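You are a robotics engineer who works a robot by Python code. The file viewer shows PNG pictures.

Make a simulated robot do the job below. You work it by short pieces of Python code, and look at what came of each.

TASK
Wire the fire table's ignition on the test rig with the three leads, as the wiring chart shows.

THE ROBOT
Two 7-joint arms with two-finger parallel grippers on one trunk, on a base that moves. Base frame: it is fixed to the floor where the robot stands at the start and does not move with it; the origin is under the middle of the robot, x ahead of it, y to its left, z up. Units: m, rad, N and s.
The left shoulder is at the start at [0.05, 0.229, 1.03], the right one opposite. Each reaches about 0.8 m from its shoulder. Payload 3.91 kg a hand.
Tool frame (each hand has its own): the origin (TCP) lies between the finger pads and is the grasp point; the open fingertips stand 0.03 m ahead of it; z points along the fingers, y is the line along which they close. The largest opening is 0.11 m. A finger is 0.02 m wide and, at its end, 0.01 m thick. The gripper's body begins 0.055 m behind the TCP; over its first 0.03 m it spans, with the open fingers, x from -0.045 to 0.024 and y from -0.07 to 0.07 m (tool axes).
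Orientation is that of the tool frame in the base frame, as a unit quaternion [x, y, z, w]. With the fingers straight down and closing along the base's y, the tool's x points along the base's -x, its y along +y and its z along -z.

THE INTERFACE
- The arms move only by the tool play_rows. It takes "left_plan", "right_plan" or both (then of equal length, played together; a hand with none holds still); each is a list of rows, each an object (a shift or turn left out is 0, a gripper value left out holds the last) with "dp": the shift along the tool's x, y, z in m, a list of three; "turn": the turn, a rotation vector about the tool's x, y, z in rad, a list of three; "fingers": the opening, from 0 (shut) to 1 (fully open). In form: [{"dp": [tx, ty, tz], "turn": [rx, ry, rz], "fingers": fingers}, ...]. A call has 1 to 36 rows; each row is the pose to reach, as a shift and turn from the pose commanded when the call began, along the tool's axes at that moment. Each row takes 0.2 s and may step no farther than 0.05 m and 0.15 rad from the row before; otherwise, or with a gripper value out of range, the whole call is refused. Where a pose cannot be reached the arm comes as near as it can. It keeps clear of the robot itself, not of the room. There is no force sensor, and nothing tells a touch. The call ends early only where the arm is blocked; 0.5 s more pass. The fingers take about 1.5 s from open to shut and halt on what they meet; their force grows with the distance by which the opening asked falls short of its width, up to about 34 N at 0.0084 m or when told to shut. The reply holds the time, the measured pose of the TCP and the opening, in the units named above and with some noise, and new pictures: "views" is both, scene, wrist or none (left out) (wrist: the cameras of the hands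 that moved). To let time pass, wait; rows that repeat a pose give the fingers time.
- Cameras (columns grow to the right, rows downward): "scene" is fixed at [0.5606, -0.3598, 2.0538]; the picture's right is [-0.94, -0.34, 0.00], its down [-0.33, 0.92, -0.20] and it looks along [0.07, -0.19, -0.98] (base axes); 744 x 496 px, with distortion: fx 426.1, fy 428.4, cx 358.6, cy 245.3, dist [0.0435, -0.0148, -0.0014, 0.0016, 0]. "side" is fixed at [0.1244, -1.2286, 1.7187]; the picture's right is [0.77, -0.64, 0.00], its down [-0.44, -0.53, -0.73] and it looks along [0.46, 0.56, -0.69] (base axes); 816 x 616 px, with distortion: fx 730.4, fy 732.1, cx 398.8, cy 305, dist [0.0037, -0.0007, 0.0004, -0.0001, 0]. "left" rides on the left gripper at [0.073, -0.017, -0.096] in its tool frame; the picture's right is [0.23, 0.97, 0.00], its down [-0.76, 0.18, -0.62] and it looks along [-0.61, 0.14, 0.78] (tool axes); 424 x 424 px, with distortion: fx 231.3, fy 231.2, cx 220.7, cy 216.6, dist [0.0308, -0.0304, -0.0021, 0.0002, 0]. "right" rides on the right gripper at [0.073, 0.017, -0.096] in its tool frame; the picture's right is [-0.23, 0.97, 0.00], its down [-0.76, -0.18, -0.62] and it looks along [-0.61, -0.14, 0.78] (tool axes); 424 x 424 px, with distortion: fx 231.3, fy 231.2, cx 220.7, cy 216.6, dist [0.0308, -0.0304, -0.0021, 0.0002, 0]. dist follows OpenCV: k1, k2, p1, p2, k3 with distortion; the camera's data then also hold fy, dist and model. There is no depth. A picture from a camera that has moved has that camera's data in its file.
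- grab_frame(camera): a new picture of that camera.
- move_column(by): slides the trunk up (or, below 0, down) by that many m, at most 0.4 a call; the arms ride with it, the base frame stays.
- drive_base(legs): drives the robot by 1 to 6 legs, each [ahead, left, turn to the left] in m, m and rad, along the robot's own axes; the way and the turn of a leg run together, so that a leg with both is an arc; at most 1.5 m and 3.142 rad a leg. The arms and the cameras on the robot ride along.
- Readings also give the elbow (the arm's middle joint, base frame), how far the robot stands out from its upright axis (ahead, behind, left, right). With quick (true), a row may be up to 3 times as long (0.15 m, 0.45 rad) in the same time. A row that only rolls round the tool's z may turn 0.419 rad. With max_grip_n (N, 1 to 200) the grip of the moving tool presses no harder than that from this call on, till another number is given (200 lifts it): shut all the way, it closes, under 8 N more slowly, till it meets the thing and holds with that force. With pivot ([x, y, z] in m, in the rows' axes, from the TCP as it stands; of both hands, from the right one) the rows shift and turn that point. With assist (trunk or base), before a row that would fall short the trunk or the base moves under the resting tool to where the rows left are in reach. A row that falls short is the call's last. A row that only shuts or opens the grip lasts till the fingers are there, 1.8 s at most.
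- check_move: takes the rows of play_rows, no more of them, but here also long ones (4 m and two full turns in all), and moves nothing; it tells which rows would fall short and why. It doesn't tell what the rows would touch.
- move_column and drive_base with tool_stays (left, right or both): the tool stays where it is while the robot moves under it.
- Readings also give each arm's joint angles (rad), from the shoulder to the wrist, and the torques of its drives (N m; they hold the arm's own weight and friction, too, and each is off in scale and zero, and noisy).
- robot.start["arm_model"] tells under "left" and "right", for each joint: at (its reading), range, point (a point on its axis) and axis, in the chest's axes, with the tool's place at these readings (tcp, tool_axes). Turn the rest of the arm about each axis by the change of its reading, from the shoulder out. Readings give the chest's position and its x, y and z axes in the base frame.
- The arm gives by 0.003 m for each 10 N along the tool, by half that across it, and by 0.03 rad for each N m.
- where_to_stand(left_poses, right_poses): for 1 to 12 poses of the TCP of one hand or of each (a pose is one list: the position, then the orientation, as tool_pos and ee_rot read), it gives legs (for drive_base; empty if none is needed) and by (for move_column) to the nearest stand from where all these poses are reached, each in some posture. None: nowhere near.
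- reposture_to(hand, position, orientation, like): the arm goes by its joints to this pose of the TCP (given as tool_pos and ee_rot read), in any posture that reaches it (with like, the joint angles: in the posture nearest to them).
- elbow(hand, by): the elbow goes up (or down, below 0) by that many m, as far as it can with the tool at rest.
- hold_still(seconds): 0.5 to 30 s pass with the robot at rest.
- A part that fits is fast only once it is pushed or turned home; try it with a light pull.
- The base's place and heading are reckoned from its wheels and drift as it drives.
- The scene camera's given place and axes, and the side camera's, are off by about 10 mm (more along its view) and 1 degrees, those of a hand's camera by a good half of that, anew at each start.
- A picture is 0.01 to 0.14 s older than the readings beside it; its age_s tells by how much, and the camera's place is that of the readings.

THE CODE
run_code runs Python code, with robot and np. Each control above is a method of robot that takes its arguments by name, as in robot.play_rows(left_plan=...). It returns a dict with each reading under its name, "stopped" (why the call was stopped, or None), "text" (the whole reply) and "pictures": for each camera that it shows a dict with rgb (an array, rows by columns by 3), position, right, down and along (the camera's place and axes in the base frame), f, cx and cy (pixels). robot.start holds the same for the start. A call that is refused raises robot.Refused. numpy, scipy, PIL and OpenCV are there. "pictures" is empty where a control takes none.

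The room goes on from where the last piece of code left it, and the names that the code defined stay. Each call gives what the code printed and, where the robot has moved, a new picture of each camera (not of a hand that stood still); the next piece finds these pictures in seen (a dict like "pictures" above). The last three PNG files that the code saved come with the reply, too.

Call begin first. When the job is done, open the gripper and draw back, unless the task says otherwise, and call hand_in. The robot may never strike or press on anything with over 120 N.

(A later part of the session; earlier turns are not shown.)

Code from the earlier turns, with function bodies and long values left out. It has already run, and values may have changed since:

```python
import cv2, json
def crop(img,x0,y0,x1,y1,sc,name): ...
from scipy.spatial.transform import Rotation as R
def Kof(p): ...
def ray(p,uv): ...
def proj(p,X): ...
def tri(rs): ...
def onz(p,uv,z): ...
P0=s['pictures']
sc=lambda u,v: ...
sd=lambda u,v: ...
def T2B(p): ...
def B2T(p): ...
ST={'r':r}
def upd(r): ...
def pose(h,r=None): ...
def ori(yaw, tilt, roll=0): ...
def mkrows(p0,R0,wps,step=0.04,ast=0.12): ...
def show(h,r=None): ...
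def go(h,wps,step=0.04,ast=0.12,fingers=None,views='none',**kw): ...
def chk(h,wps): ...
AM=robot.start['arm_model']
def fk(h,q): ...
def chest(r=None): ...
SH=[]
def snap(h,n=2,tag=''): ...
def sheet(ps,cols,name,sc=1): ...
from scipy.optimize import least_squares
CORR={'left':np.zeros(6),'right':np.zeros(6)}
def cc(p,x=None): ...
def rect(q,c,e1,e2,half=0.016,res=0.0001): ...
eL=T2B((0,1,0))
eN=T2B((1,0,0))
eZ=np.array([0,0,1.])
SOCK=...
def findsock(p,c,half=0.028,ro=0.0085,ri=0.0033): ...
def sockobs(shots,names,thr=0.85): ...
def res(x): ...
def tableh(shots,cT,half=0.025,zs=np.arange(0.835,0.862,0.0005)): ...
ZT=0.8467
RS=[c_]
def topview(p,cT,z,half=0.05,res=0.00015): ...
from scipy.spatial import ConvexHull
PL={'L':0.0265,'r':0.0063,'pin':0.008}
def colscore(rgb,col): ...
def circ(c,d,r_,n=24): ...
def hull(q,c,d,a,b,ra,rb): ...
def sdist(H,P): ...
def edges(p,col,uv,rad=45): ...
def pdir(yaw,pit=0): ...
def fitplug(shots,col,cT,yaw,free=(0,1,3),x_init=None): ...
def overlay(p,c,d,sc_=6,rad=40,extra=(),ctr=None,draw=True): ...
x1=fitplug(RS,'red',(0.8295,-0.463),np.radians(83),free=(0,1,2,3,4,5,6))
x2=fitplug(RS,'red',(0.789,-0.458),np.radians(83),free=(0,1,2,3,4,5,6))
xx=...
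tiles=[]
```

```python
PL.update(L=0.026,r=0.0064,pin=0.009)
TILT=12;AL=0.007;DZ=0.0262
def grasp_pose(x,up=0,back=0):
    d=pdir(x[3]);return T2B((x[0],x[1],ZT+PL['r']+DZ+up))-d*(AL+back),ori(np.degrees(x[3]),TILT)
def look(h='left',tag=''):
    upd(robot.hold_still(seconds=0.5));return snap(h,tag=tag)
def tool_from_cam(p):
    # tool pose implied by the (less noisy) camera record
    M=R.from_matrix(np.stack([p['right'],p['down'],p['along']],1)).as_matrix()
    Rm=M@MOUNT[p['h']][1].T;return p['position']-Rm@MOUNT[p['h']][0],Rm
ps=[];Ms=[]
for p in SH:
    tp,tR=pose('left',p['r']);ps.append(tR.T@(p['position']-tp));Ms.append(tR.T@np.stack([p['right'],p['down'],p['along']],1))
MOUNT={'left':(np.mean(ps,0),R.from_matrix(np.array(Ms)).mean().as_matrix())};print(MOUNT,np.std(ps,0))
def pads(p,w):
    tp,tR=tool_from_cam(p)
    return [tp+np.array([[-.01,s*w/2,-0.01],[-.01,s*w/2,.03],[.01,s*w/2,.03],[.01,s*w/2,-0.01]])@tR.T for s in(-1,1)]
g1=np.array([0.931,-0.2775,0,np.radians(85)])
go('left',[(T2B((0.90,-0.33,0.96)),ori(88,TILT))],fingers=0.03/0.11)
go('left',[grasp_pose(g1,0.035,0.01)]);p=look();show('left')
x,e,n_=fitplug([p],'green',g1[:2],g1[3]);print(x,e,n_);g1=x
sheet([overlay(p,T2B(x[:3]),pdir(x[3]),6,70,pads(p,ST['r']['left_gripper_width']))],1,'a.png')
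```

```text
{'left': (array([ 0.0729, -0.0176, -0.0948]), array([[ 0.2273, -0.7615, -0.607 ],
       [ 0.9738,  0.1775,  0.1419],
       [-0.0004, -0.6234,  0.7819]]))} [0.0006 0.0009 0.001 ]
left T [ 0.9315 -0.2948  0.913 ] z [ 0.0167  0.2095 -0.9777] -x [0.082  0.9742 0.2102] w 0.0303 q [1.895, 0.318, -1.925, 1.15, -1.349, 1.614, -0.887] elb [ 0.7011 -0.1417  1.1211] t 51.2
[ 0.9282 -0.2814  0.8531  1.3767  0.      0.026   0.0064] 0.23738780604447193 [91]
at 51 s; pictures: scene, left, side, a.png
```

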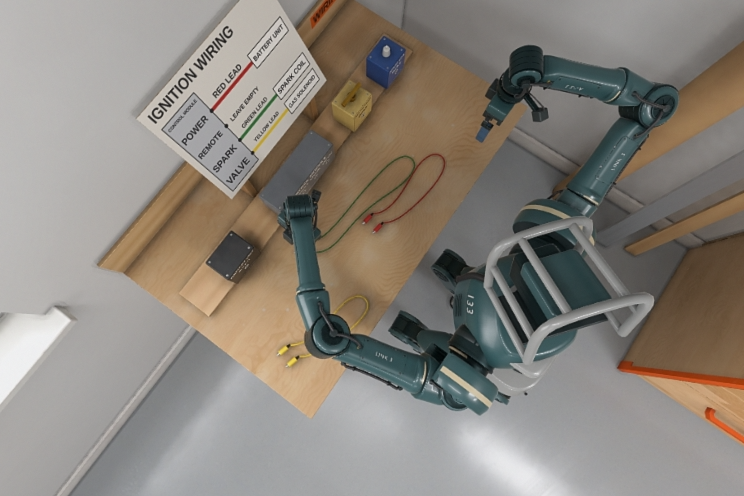

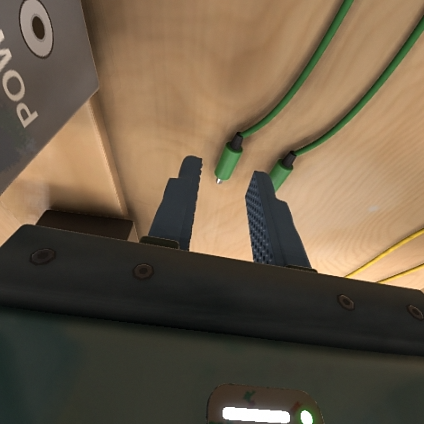

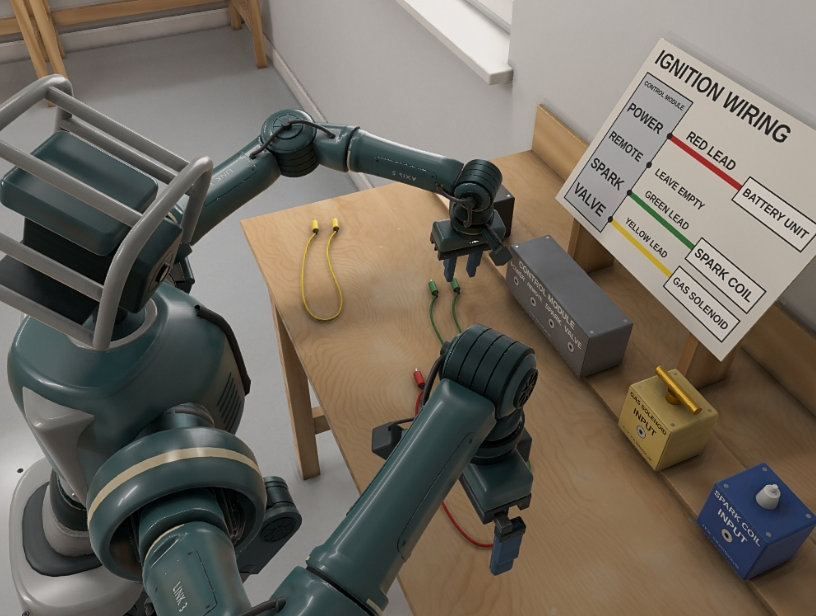

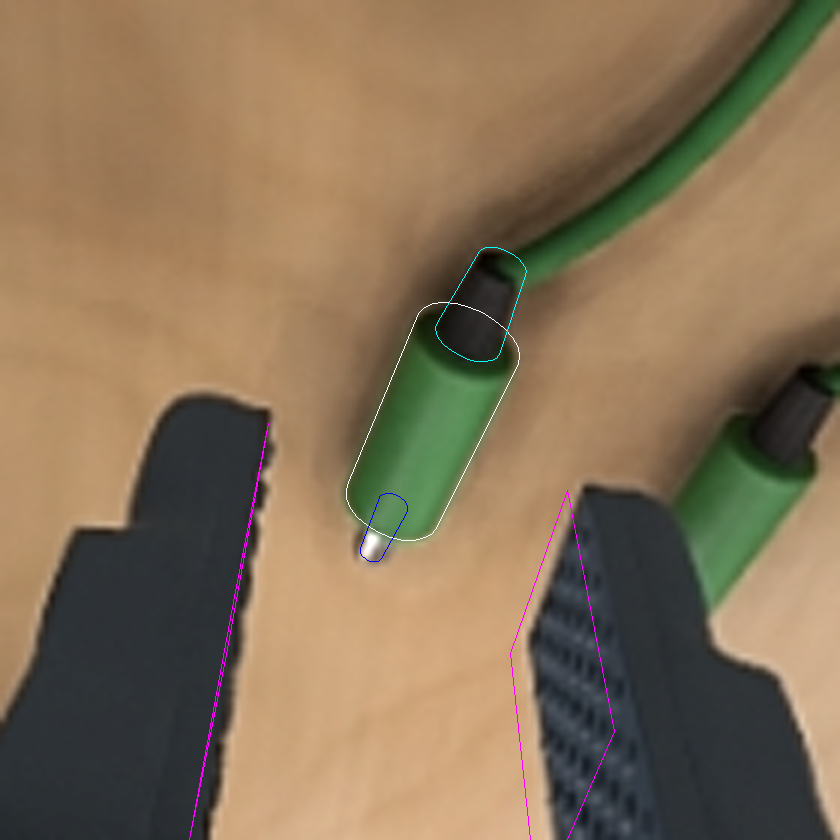

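```python
def intool(p,x):
    tp,tR=tool_from_cam(p);c=T2B(x[:3]);d=pdir(x[3],x[4]);fw=-tR[:,0]*np.cos(np.radians(TILT))+tR[:,2]*np.sin(np.radians(TILT));up=np.cross(fw,tR[:,1])
    return np.array([(c-tp)@fw,(c-tp)@tR[:,1],(c-tp)@up]),np.degrees(np.arcsin(d@tR[:,1]))
go('left',[grasp_pose(g1,0.016)],fingers=0.026/0.11);p=look();show('left')
x,e,n_=fitplug([p],'green',g1[:2],g1[3]);print(x,e,n_,intool(p,x));g1=x
t1=overlay(p,T2B(x[:3]),pdir(x[3]),6,50,pads(p,ST['r']['left_gripper_width']))
go('left',[grasp_pose(g1,0.003)],step=0.01);p=look();show('left');print(B2T(tool_from_cam(p)[0]))
x,e,n_=fitplug([p],'green',g1[:2],g1[3]);print(x,e,n_,intool(p,x));g1=x
sheet([t1,overlay(p,T2B(x[:3]),pdir(x[3]),6,50,pads(p,ST['r']['left_gripper_width']))],2,'a.png')
```

```text
left T [ 0.9276 -0.2893  0.8967] z [ 0.0426  0.2061 -0.9776] -x [0.1903 0.9589 0.2105] w 0.0261 q [1.878, 0.361, -1.932, 1.229, -1.388, 1.564, -0.96] elb [ 0.6973 -0.1266  1.112 ] t 52.4
[ 0.9281 -0.2808  0.8531  1.3781  0.      0.026   0.0064] 0.26339102133790043 [105] (array([ 0.0093,  0.0006, -0.0431]), np.float64(0.32752931358495113))
left T [ 0.9265 -0.2882  0.8819] z [ 0.0309  0.2029 -0.9787] -x [0.1856 0.961  0.205 ] w 0.0261 q [1.868, 0.365, -1.965, 1.241, -1.375, 1.527, -0.946] elb [ 0.6973 -0.1274  1.1117] t 53.7
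[ 0.9243 -0.2885  0.8824]
[ 0.9274 -0.2792  0.8531  1.3752  0.      0.026   0.0064] 0.19716718203175582 [110] (array([ 0.0099, -0.0015, -0.0293]), np.float64(-0.42107938748739554))
at 54 s; pictures: scene, left, side, a.png
```

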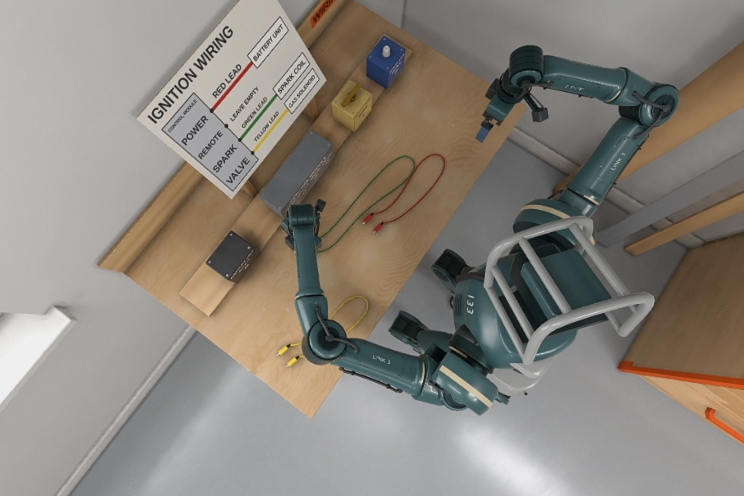

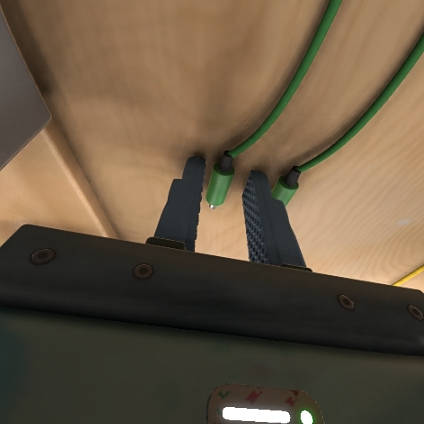

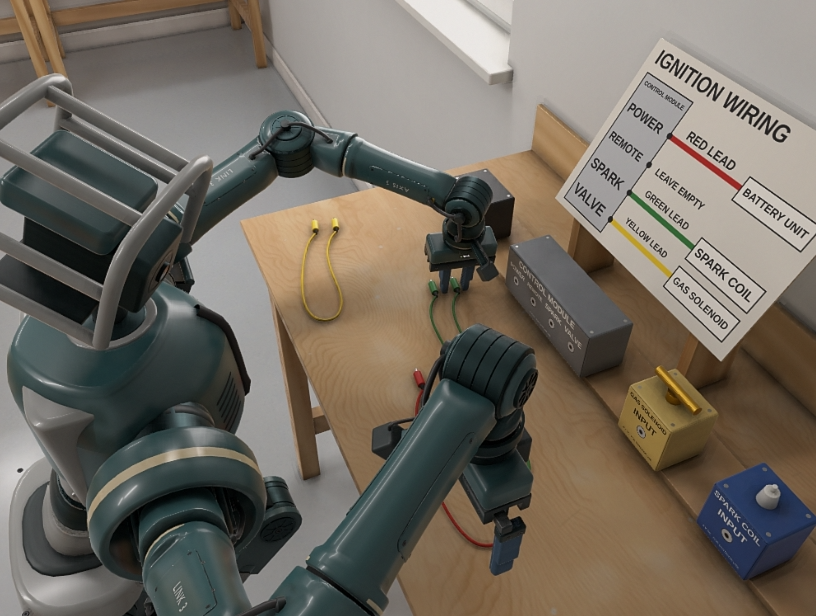

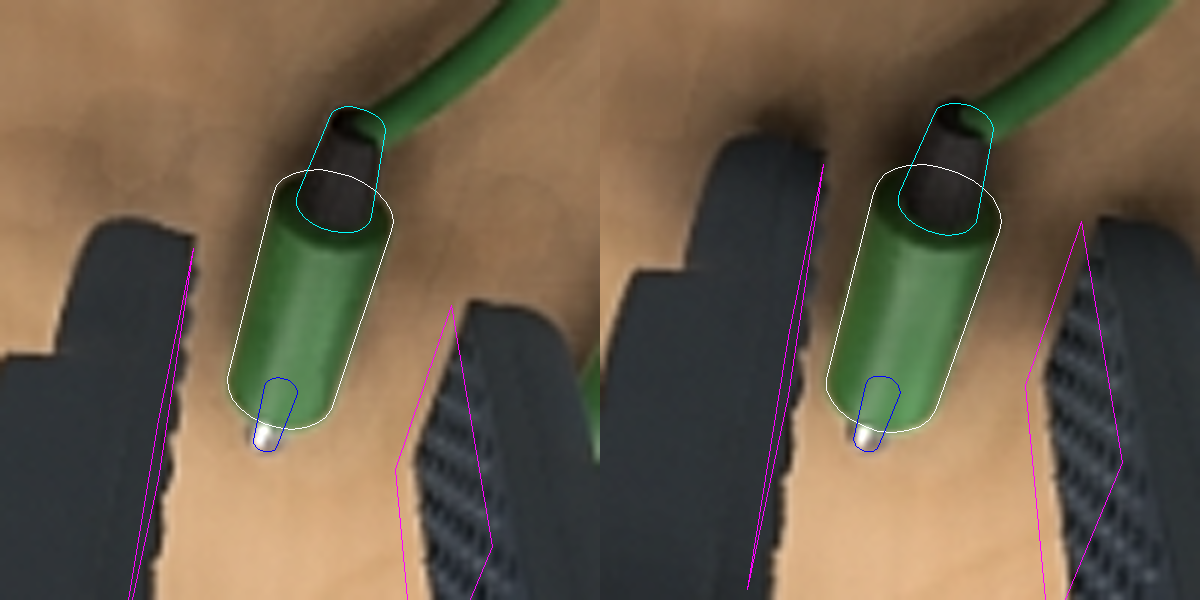

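```python
def axes(p=None):
    tR=tool_from_cam(p or SH[-1])[1];c,s_=np.cos(np.radians(TILT)),np.sin(np.radians(TILT))
    fw=-tR[:,0]*c+tR[:,2]*s_;return np.stack([fw,tR[:,1],np.cross(fw,tR[:,1])],1)
def rel(d,n=1,turn=(0,0,0),fingers=None,h='left',**kw):
    # d: forward (along plug), left, up
    c,s_=np.cos(np.radians(TILT)),np.sin(np.radians(TILT));A=np.array([[-c,0,-s_],[0,1,0],[s_,0,-c]])
    rows=[{'dp':(A@np.array(d,float)*i/n).tolist(),'turn':(A@np.array(turn,float)*i/n).tolist()} for i in range(1,n+1)]
    if fingers is not None:
        for x in rows:x['fingers']=fingers
    if 'pivot' in kw: kw['pivot']=(A@np.array(kw['pivot'],float)).tolist()
    return upd(robot.play_rows(**{h+'_plan':rows},**kw))
def grip(w,h='left',**kw):
    return upd(robot.play_rows(**{h+'_plan':[{'fingers':w/0.11}]},**kw))
rel((0.0029,-0.0025,-0.0025),2);p=look()
x,e,n_=fitplug([p],'green',g1[:2],g1[3]);print(x,e,n_,intool(p,x),B2T(tool_from_cam(p)[0]),ST['r']['left_joint torques']);g1=x
t1=overlay(p,T2B(x[:3]),pdir(x[3]),6,40,pads(p,ST['r']['left_gripper_width']))
grip(0);p=look();show('left')
x,e,n_=fitplug([p],'green',g1[:2],g1[3]);print(x,e,n_,intool(p,x),B2T(tool_from_cam(p)[0]),ST['r']['left_joint torques']);g1=x
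t2=overlay(p,T2B(x[:3]),pdir(x[3]),6,40,pads(p,ST['r']['left_gripper_width']));pg=p
rel((0,0,0.03),3);p=look();show('left')
t3=overlay(p,T2B(x[:3]),pdir(x[3]),6,40,ctr=proj(cc(pg),T2B(x[:3]))[0],draw=False)
sheet([t1,t2,t3],3,'a.png')
```

```text
[ 0.9273 -0.2823  0.8531  1.3741  0.      0.026   0.0064] 0.28229447089623044 [106] (array([ 0.0064,  0.0004, -0.0274]), np.float64(-0.3962732874043359)) [ 0.9267 -0.2884  0.8806] [13.62, 0.03, 3.46, -2.97, -0.77, -0.37, 0.05]
left T [ 0.9285 -0.2869  0.8818] z [ 0.0396  0.2006 -0.9789] -x [0.1863 0.961  0.2044] w 0.0117 q [1.864, 0.363, -1.963, 1.23, -1.382, 1.522, -0.955] elb [ 0.7007 -0.1292  1.1122] t 56.1
[ 0.9268 -0.2828  0.8531  1.5123  0.      0.026   0.0064] 0.8496907375273812 [82] (array([ 0.0034,  0.0021, -0.0279]), np.float64(7.621494028945889)) [ 0.9281 -0.2864  0.881 ] [12.98, -0.02, 3.39, -2.38, -0.43, -0.16, 0.04]
left T [ 0.9279 -0.2859  0.9082] z [ 0.0396  0.2006 -0.9789] -x [0.1863 0.961  0.2044] w 0.0117 q [1.902, 0.361, -1.944, 1.213, -1.363, 1.571, -0.974] elb [ 0.6949 -0.1312  1.1208] t 57.7
at 58 s; pictures: scene, left, side, a.png
```

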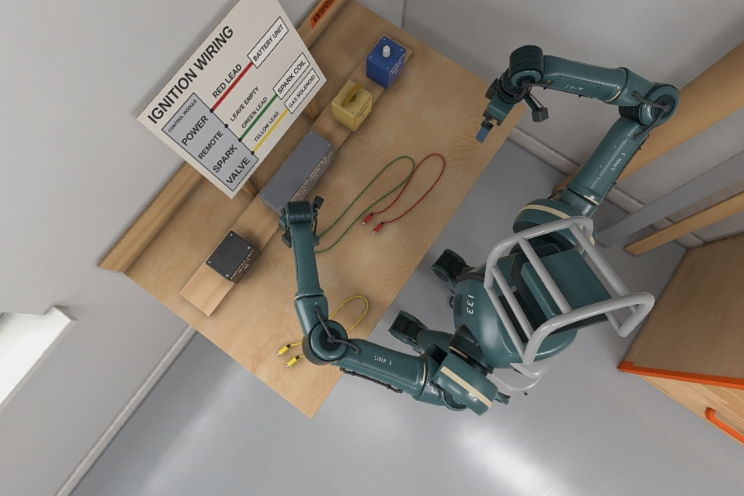

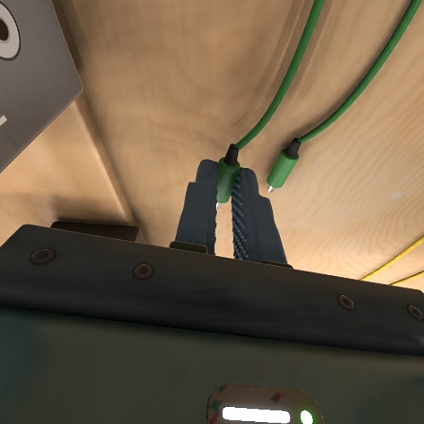

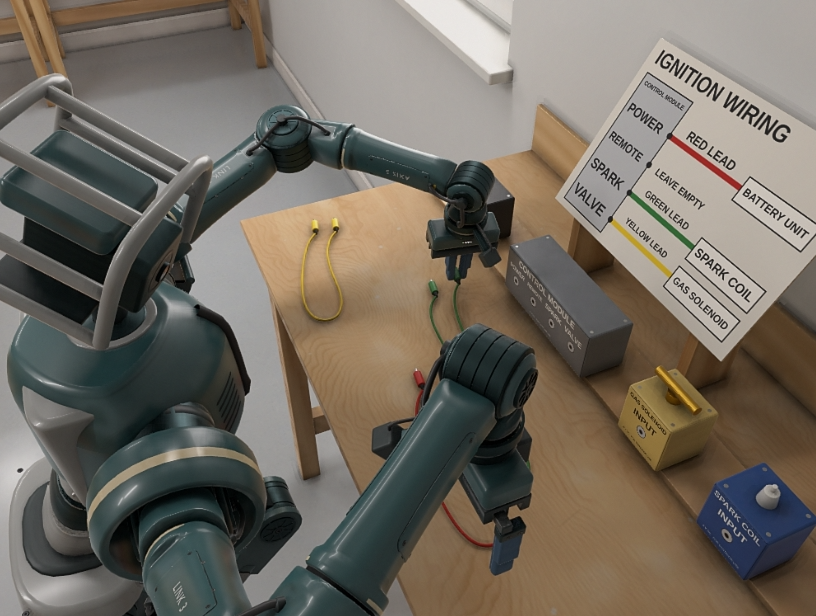

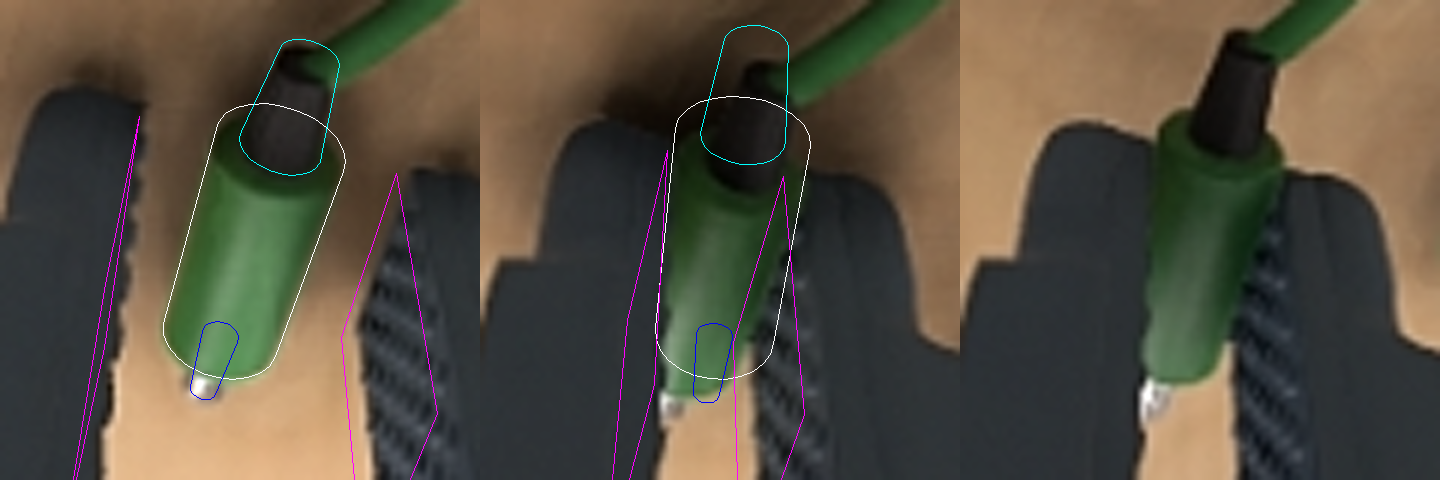

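```python
def ik(h,pos,Rm,q0,ch=None,wq=0.02):
    c,C=ch or chest();rg=np.array(AM[h]['range']);pl=C.T@(pos-c);Rl=C.T@Rm;q0=np.clip(q0,rg[:,0]+.011,rg[:,1]-.011)
    def rs(q):
        p,M,_=fk(h,q);return np.concatenate([(p-pl)*10,R.from_matrix(M.T@Rl).as_rotvec()*2,(q-q0)*wq])
    f=least_squares(rs,q0,bounds=(rg[:,0]+.01,rg[:,1]-.01))
    return f.x,np.linalg.norm(f.fun[:3])/10,np.linalg.norm(f.fun[3:6])/2,B2T(c+C@fk(h,f.x)[2][3])
for p,o in[((0.72,-0.78,1.08),(65,20)),((0.90,-0.62,0.91),(65,40)),((0.88,-0.60,0.91),(55,40)),((0.9,-0.5,0.91),(65,40))]:
    for q0 in([1.0,1.0,0.9,1.6,-1.3,1.3,2.5],[1.0,1.0,0.9,1.6,1.8,-1.3,-0.6],[1.0,1.0,0.9,1.6,-1.3,1.3,-2.5]):
        print(p,o,*ik('right',T2B(p),ori(*o),np.array(q0)))
```

```text
(0.72, -0.78, 1.08) (65, 20) [-0.0886  1.9618  0.58    1.8518 -0.8313  1.5993  2.5382] 2.6456725643173085e-05 0.00016228069944913964 [ 0.4361 -0.9581  1.1563]
(0.72, -0.78, 1.08) (65, 20) [-0.094   1.959   0.5881  1.8515  2.3079 -1.6022 -0.6008] 2.6840627329535287e-05 0.00016576323674685712 [ 0.4366 -0.9584  1.1555]
(0.72, -0.78, 1.08) (65, 20) [ 1.4617  1.1726 -0.5703  2.0171 -1.1367  1.9971 -2.992 ] 0.045867977977645 0.27888643446368083 [ 0.5393 -0.9577  1.0325]
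(0.9, -0.62, 0.91) (65, 40) [ 0.8738  0.5069 -0.3479  1.6515 -1.896   1.6978  2.6458] 1.4590618393832536e-05 0.00012313564044623824 [ 0.6313 -0.8212  0.8683]
(0.9, -0.62, 0.91) (65, 40) [ 0.8722  0.5026 -0.3424  1.6517  1.2413 -1.7026 -0.4971] 1.4172485727556908e-05 0.00011868109836594299 [ 0.6315 -0.8201  0.8676]
(0.9, -0.62, 0.91) (65, 40) [ 2.1212  0.8619 -2.2329  1.9389 -1.5744  0.5174 -2.992 ] 0.025423344177609462 0.2919344859286388 [ 0.597  -0.9016  1.1313]
(0.88, -0.6, 0.91) (55, 40) [ 0.8141  0.5073 -0.3685  1.8376 -2.0118  1.6668  2.9132] 1.9877596263837888e-05 0.00016328659727712338 [ 0.6212 -0.8209  0.8551]
(0.88, -0.6, 0.91) (55, 40) [ 0.813   0.5045 -0.3653  1.8379  1.1275 -1.6699 -0.2294] 1.9277675072882962e-05 0.0001567245951731006 [ 0.6214 -0.8202  0.8546]
(0.88, -0.6, 0.91) (55, 40) [ 1.8238  0.9409 -1.8089  1.9306 -1.5804  0.7938 -2.992 ] 0.00996292861194446 0.10995893918675657 [ 0.6015 -0.9156  1.075 ]
(0.9, -0.5, 0.91) (65, 40) [ 0.939   0.2766 -0.512   1.6453 -2.0727  1.6428  2.8288] 1.8840164789558666e-05 0.0001580300757587861 [ 0.6624 -0.7521  0.8663]
(0.9, -0.5, 0.91) (65, 40) [ 0.9374  0.2736 -0.508   1.6456  1.0657 -1.6462 -0.3143] 1.8360702694404262e-05 0.00015198815041104008 [ 0.6623 -0.7512  0.8658]
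(0.9, -0.5, 0.91) (65, 40) [ 1.7817  0.6542 -1.7745  1.7817 -1.5763  0.7599 -2.992 ] 0.012882458109498906 0.1465951930836674 [ 0.6618 -0.85    1.08  ]
at 58 s; pictures: none, as the robot has not moved
```

```python
def quat(M): return R.from_matrix(M).as_quat().tolist()
r=upd(robot.reposture_to(hand='right',position=T2B((0.72,-0.78,1.08)).tolist(),orientation=quat(ori(65,20)),like=[-0.094,1.959,0.5881,1.8515,2.3079,-1.6022,-0.6008]));show('right')
r=go('left',[(T2B((0.92,-0.33,0.935)),ori(65,TILT)),(T2B((0.93,-0.467,0.925)),ori(0,TILT))],step=0.02,ast=0.08);show('left')
p=look();sheet([overlay(p,T2B(x[:3]),pdir(x[3]),6,40,ctr=proj(cc(pg),T2B(x[:3]))[0],draw=False),t3],2,'a.png')
```

```text
right T [ 0.7212 -0.7803  1.0793] z [ 0.1455  0.305  -0.9412] -x [0.3965 0.8536 0.3379] w 0.1098 q [-0.08, 1.97, 0.567, 1.854, 2.314, -1.593, -0.604] elb [ 0.4358 -0.9582  1.1572] t 63.2
left T [ 0.9308 -0.4667  0.9246] z [ 0.2045  0.0039 -0.9789] -x [0.9789 0.0032 0.2045] w 0.0117 q [1.845, 0.044, -1.768, 1.059, -1.419, 1.442, -2.133] elb [ 0.7107 -0.2262  1.112 ] t 67.5
at 68 s; pictures: scene, right, left, side, a.png
```

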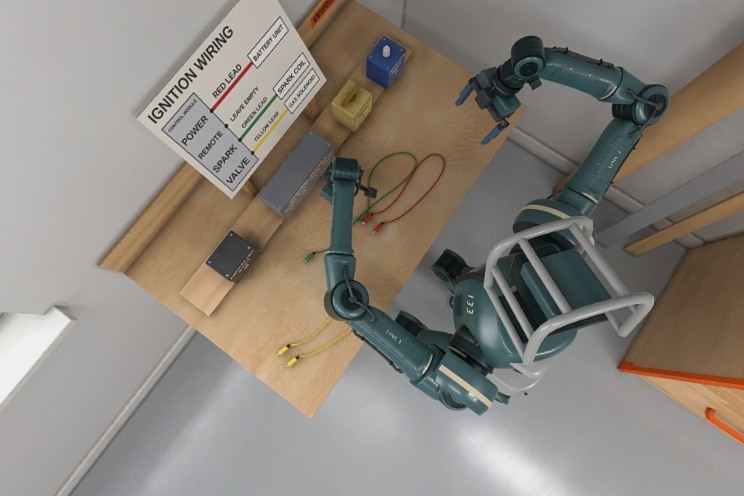

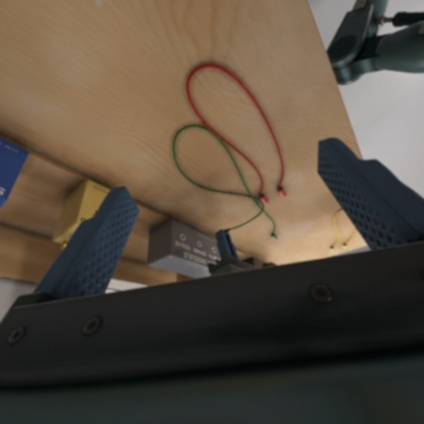

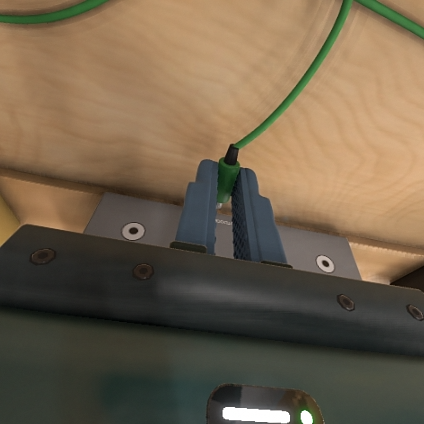

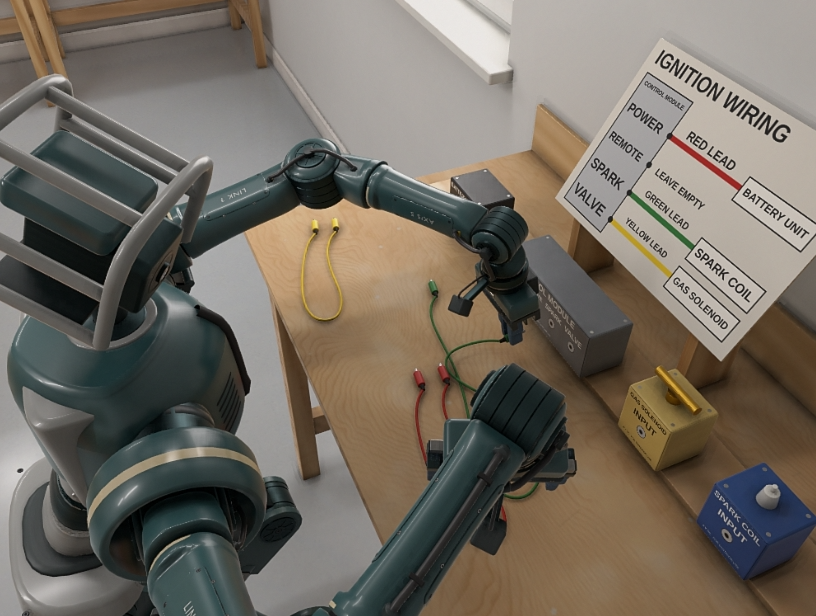

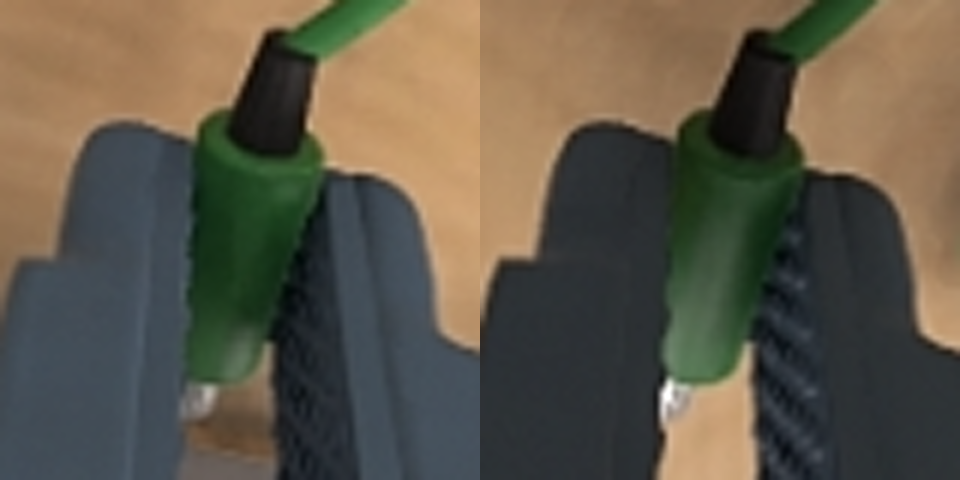

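```python
go('right',[(T2B((0.84,-0.68,0.99)),ori(65,35))]);show('right');RO=[look('right')]
go('right',[(T2B((0.88,-0.63,0.94)),ori(65,35))]);show('right');RO.append(look('right'))
```

```text
right T [ 0.8405 -0.6778  0.991 ] z [ 0.2361  0.5236 -0.8186] -x [0.3471 0.7414 0.5743] w 0.1098 q [-0.63, 2.194, 0.695, 1.777, 2.449, -0.953, -0.726] elb [ 0.5331 -0.9212  1.1748] t 69.4
right T [ 0.8796 -0.6313  0.9386] z [ 0.2427  0.5188 -0.8197] -x [0.3461 0.7431 0.5728] w 0.1098 q [-0.838, 2.36, 0.744, 1.705, 2.456, -0.768, -0.724] elb [ 0.5899 -0.8859  1.1724] t 70.9
at 71 s; pictures: scene, right, side
```

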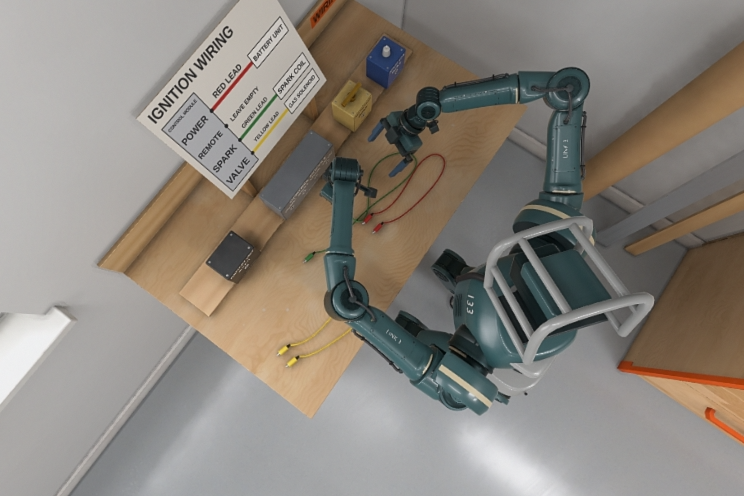

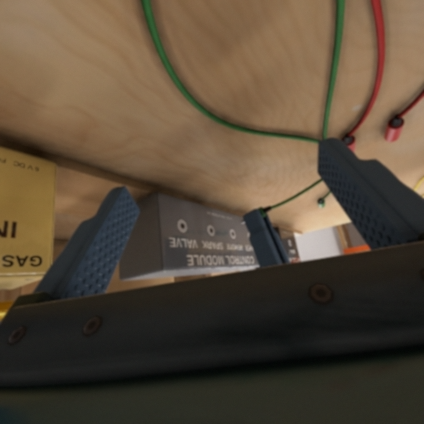

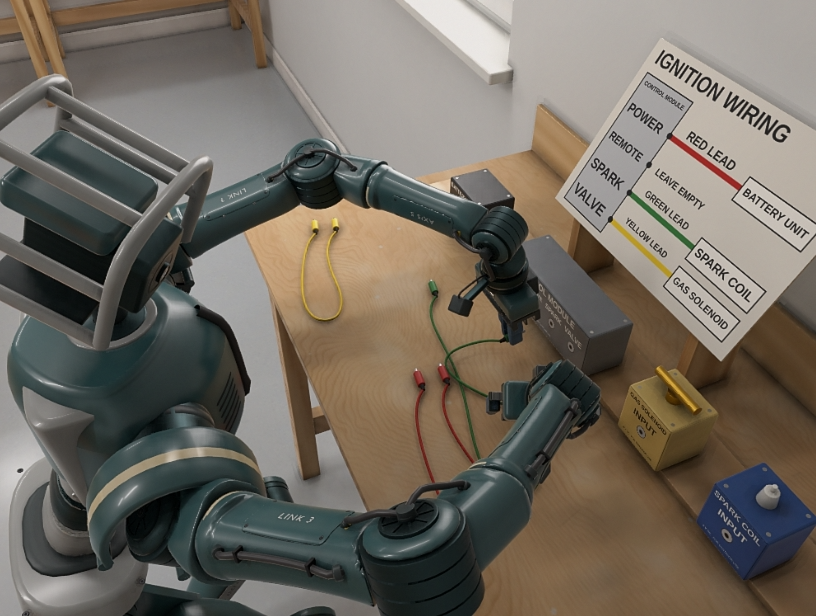

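```python
go('right',[(T2B((0.90,-0.60,0.92)),ori(85,45))]);show('right');RO.append(look('right'))
go('right',[(T2B((0.915,-0.555,0.905)),ori(90,55))],step=0.02);show('right');upd(robot.hold_still(seconds=0.5));RO.append(snap('right',4))
q=RO[-1];uv=proj(cc(q),T2B((0.937,-0.467,0.90)))[0];print(uv)
im=q['rgb'][int(uv[1])-50:int(uv[1])+50,int(uv[0])-60:int(uv[0])+60][::-1,::-1]
im=(255*(im/255.)**0.7).astype(np.uint8)
sheet([im],1,'a.png',9)
```

```text
right T [ 0.8992 -0.5996  0.9207] z [ 0.0696  0.7065 -0.7043] -x [0.059  0.7018 0.7099] w 0.1098 q [-1.168, 2.379, 1.023, 1.464, 2.642, -0.944, -1.229] elb [ 0.6289 -0.8759  1.1106] t 72.6
OFF 0.028788270522489265 0.11242476826797629 t: 73.8
left_tool_pos: [0.76, -0.7118, 0.9249]
left_ee_rot: [0.14, 0.985, -0.012, 0.101]
left_gripper_width: 0.0117
left_joint angles: [1.848, 0.044, -1.766, 1.058, -1.417, 1.443, -2.133]
left_joint torques: [15.81, 0.46, 4.9, -2.16, -0.12, -0.13, 0.02]
left_elbow: [0.6192, -0.4185, 1.1098]
right_tool_pos: [0.7027, -0.8133, 0.9144]
right_ee_rot: [-0.527, 0.741, 0.239, 0.341]
right_gripper_width: 0
right T [ 0.9048 -0.5802  0.9144] z [ 0.0403  0.7561 -0.6533] -x [0.0279 0.6527 0.7571] w 0.1098 q [-1.162, 2.454, 0.937, 1.41, 2.845, -0.922, -1.4] elb [ 0.6421 -0.8625  1.1155] t 73.8
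[209.1251 209.1428]
at 74 s; pictures: scene, right, side, a.png
```

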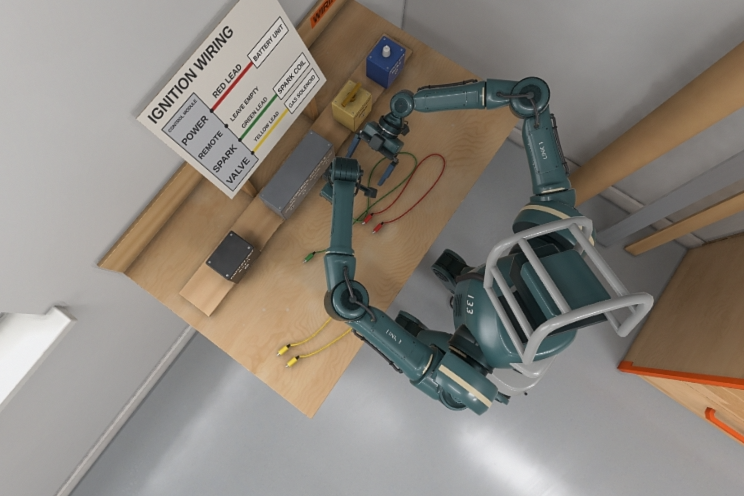

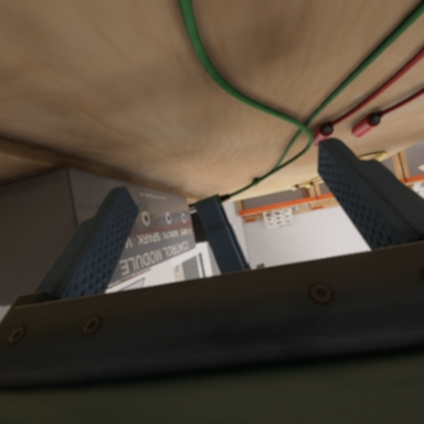

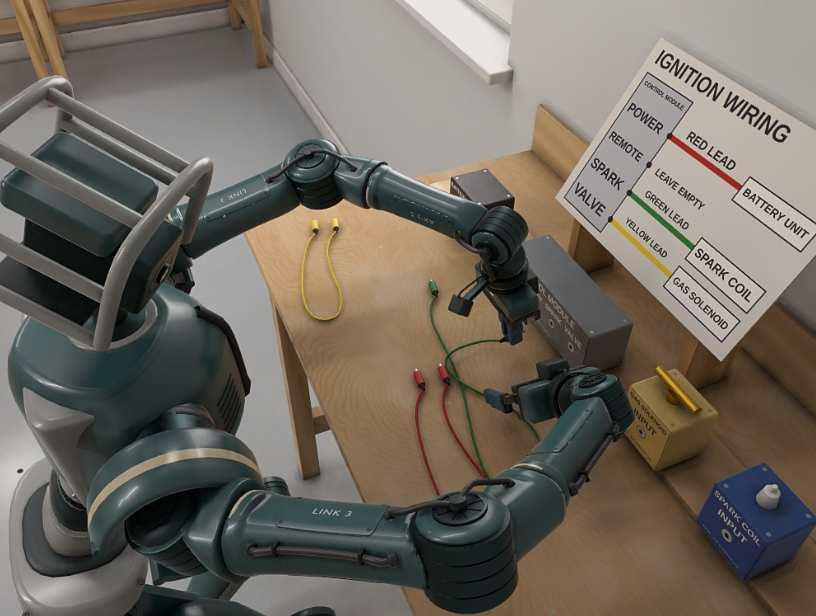

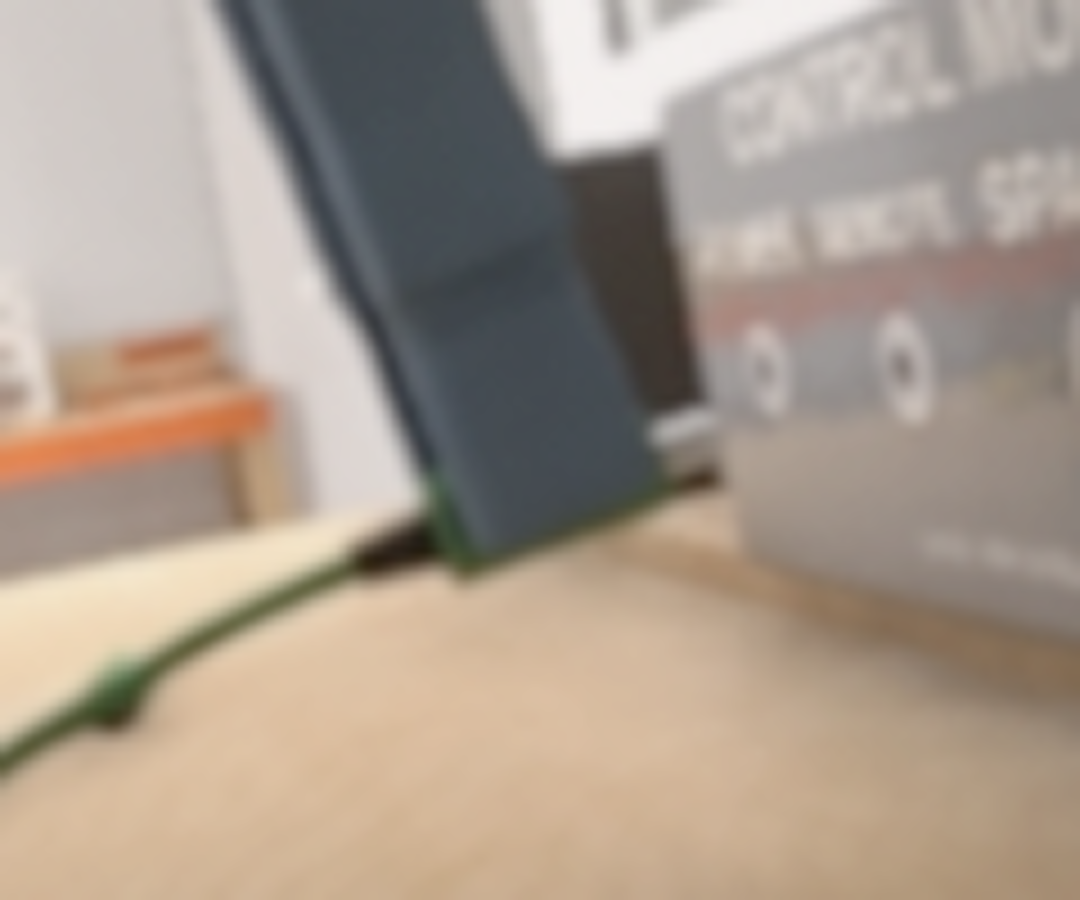

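```python
TILT=0
def both(tag=''):
    upd(robot.hold_still(seconds=0.5));return snap('left',2,tag),snap('right',3,tag)
def rview(q,X,rad=(45,30),sc_=9):
    uv=proj(cc(q),X)[0];im=q['rgb'][int(uv[1])-rad[1]:int(uv[1])+rad[1],int(uv[0])-rad[0]:int(uv[0])+rad[0]][::-1,::-1]
    return cv2.resize((255*(im/255.)**0.7).astype(np.uint8),None,fx=sc_,fy=sc_,interpolation=cv2.INTER_CUBIC)
def inhand(p,h):  # h: plug centre x,y,z in tool, pitch, yaw
    tp,tR=tool_from_cam(p);return tp+tR@np.array(h[:3]),tR@np.array([-np.cos(h[3])*np.cos(h[4]),np.sin(h[4]),-np.sin(h[3])])
def rings(c):
    t=np.linspace(0,2*np.pi,32);return [c+r_*(np.outer(np.cos(t),eL)+np.outer(np.sin(t),eZ)) for r_ in(0.0033,0.0085)]
H=np.array([-0.001,0.001,0.0265,0,0])
go('left',[(T2B((0.965,-0.468,0.9235)),ori(0,0))],step=0.01,ast=0.05)
p,q=both();show('left');print(B2T(tool_from_cam(p)[0]))
c,d=inhand(p,H)
sheet([overlay(p,c,d,7,50,rings(SOCK['spark']),ctr=(224,205)),overlay(p,c,d,7,50,ctr=(224,205),draw=False)],2,'a.png')
sheet([rview(q,SOCK['spark']-eN*0.025)],1,'b.png')
```

```text
left T [ 0.9638 -0.4673  0.925 ] z [ 0.0025 -0.0037 -1.    ] -x [ 1.     -0.0051  0.0026] w 0.0117 q [1.742, -0.311, -1.737, 0.213, -1.323, 1.681, -2.618] elb [ 0.6947 -0.332   1.0753] t 76.4
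[ 0.9649 -0.4678  0.9242]
at 76 s; pictures: scene, left, side, a.png, b.png
```

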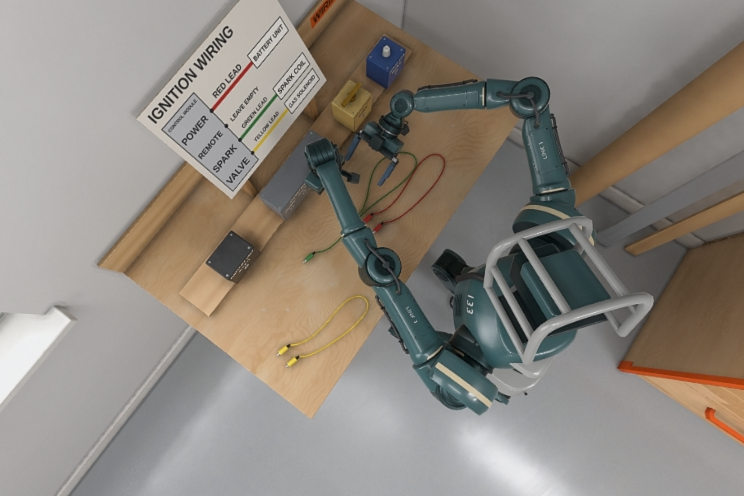

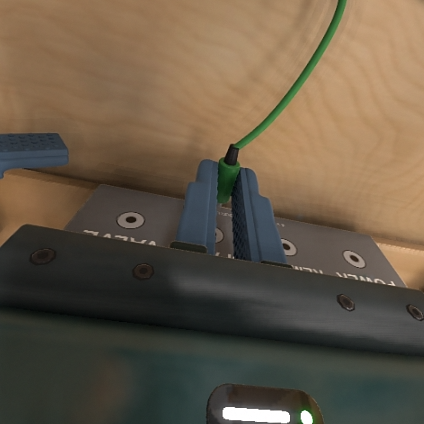

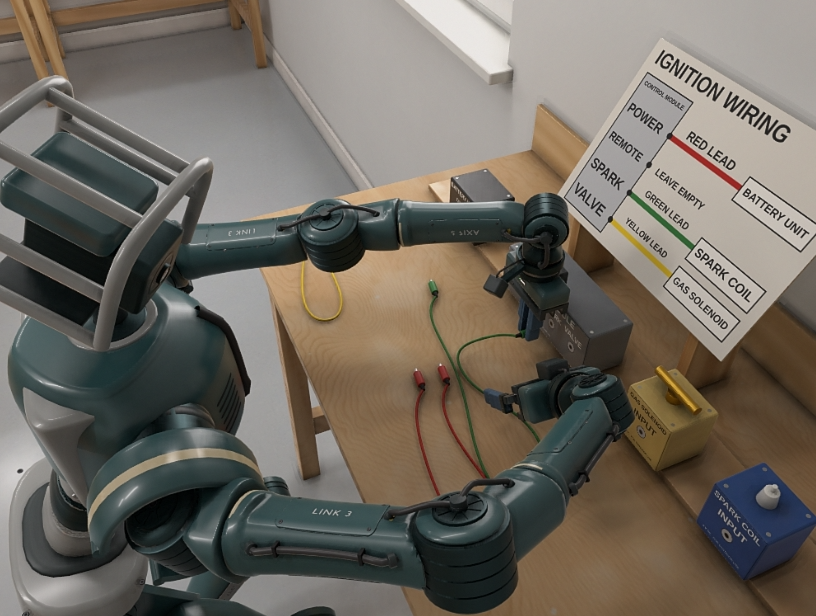

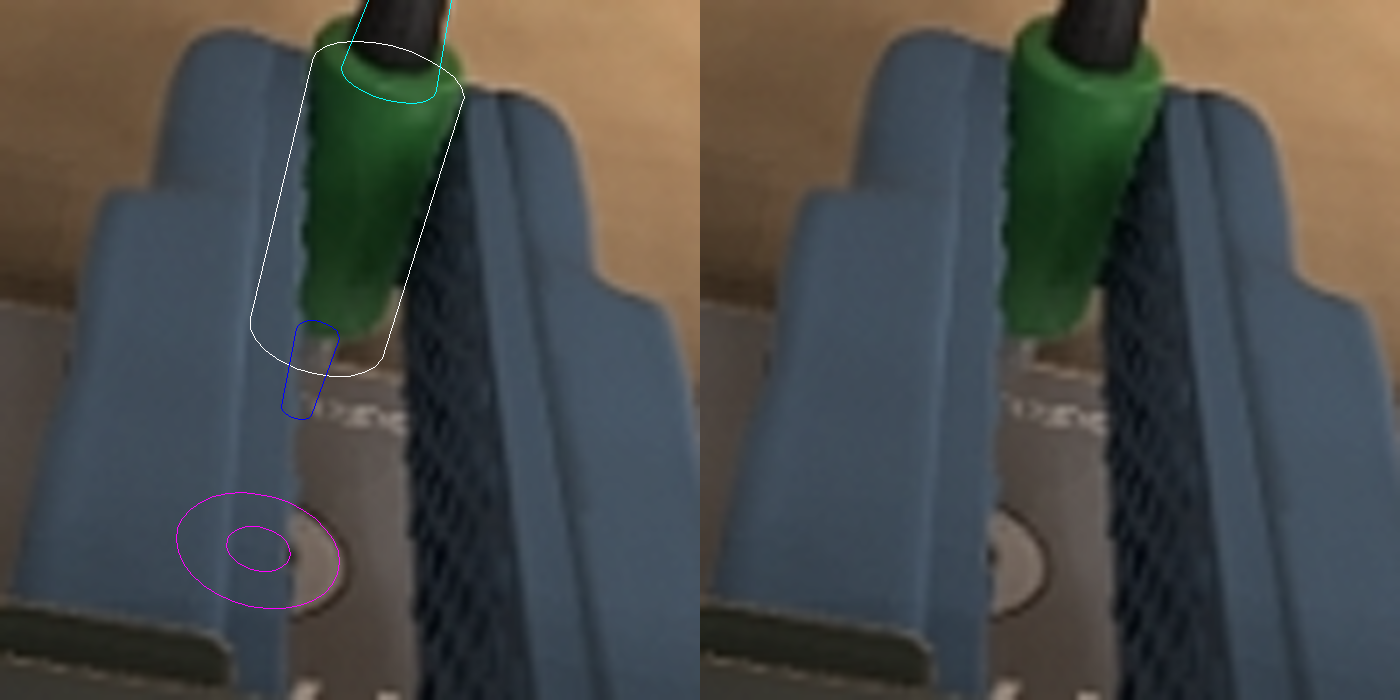

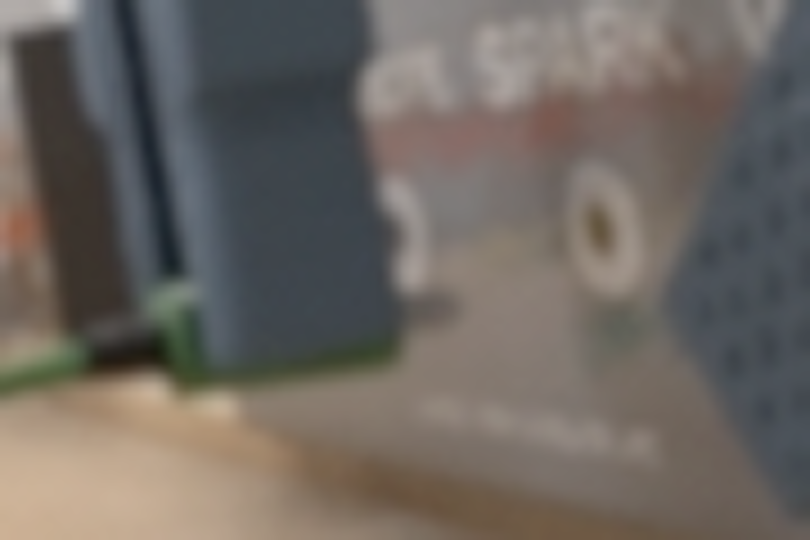

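```python
SOCK['sol']=T2B((1.0075,-0.700,0.897));SOCK['coil']=T2B((1.0075,-0.869,0.897))
RA=[s_ for s_ in SH if s_['h']=='right'];print(len(RA))
obR=sockobs(RA,['power','remote','spark','valve'],0.8);print([(i,k,u.round(1),round(float(s_),2)) for i,k,u,s_ in obR])
def resR(x):
    Q=[cc(p_,x) for p_ in RA]
    return np.concatenate([proj(Q[i],SOCK[k])[0]-uv for i,k,uv,_ in obR]+[x[:3]/0.006*0.5,x[3:]/0.01*0.5])
fR=least_squares(resR,np.zeros(6),x_scale=0.01,loss='soft_l1');print(fR.x,fR.fun)
CORR['right']=fR.x
def sideview(q,pl,half=0.035,res=0.0001,yoff=0.001,ctr=(-0.01,0.02)):
    # right picture laid onto the left tool's mid plane; picture right = -x, down = +z; grid 5 mm
    tp,tR=tool_from_cam(pl);c=tp+tR@np.array([ctr[0],yoff,ctr[1]])
    im,g=rect(cc(q),c,-tR[:,0],tR[:,2],half,res);im=(255*(im/255.)**0.7).astype(np.uint8)
    for k in np.arange(0,len(g),int(0.005/res)): im[k,::7]=(255,255,0);im[::7,k]=(255,255,0)
    return im
sheet([sideview(q,p),sideview(RA[-2],[s_ for s_ in SH if s_['h']=='left'][-2])],2,'a.png')
print(B2T(cc(q)['position']))
for a_,b_ in[((455,315),(250,385))]: print(B2T(onz(P0['scene'],a_,0.9)),B2T(onz(P0['scene'],a_,1.0)))
```

```text
5
[(0, 'remote', array([224.4, 213.8]), 0.82), (0, 'spark', array([205.8, 208.9]), 0.87), (0, 'valve', array([182.5, 202.8]), 0.92), (1, 'remote', array([232.4, 233.6]), 0.85), (1, 'spark', array([210.7, 230.1]), 0.91), (1, 'valve', array([182.1, 225.6]), 0.95), (2, 'spark', array([156.2, 221. ]), 0.86), (3, 'remote', array([168. , 217.5]), 0.82), (3, 'spark', array([145.6, 218. ]), 0.92), (4, 'spark', array([145.6, 218. ]), 0.83)]
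[ 0.0023 -0.0007  0.0005 -0.006  -0.0007  0.0071] [-0.11    0.2269  0.0689 -0.055   0.2638 -0.5154 -0.1947  0.3873 -0.0799  0.0081  0.1801 -0.7366  1.67   -0.2713 -0.5901  0.7237 -0.3163  0.0978 -0.1759
  0.16    0.1886 -0.0618  0.0405 -0.3021 -0.0334  0.3553]
[ 0.8794 -0.6981  0.921 ]
[ 0.4619 -0.3772  0.9   ] [ 0.4773 -0.3606  1.    ]
at 76 s; pictures: a.png
```

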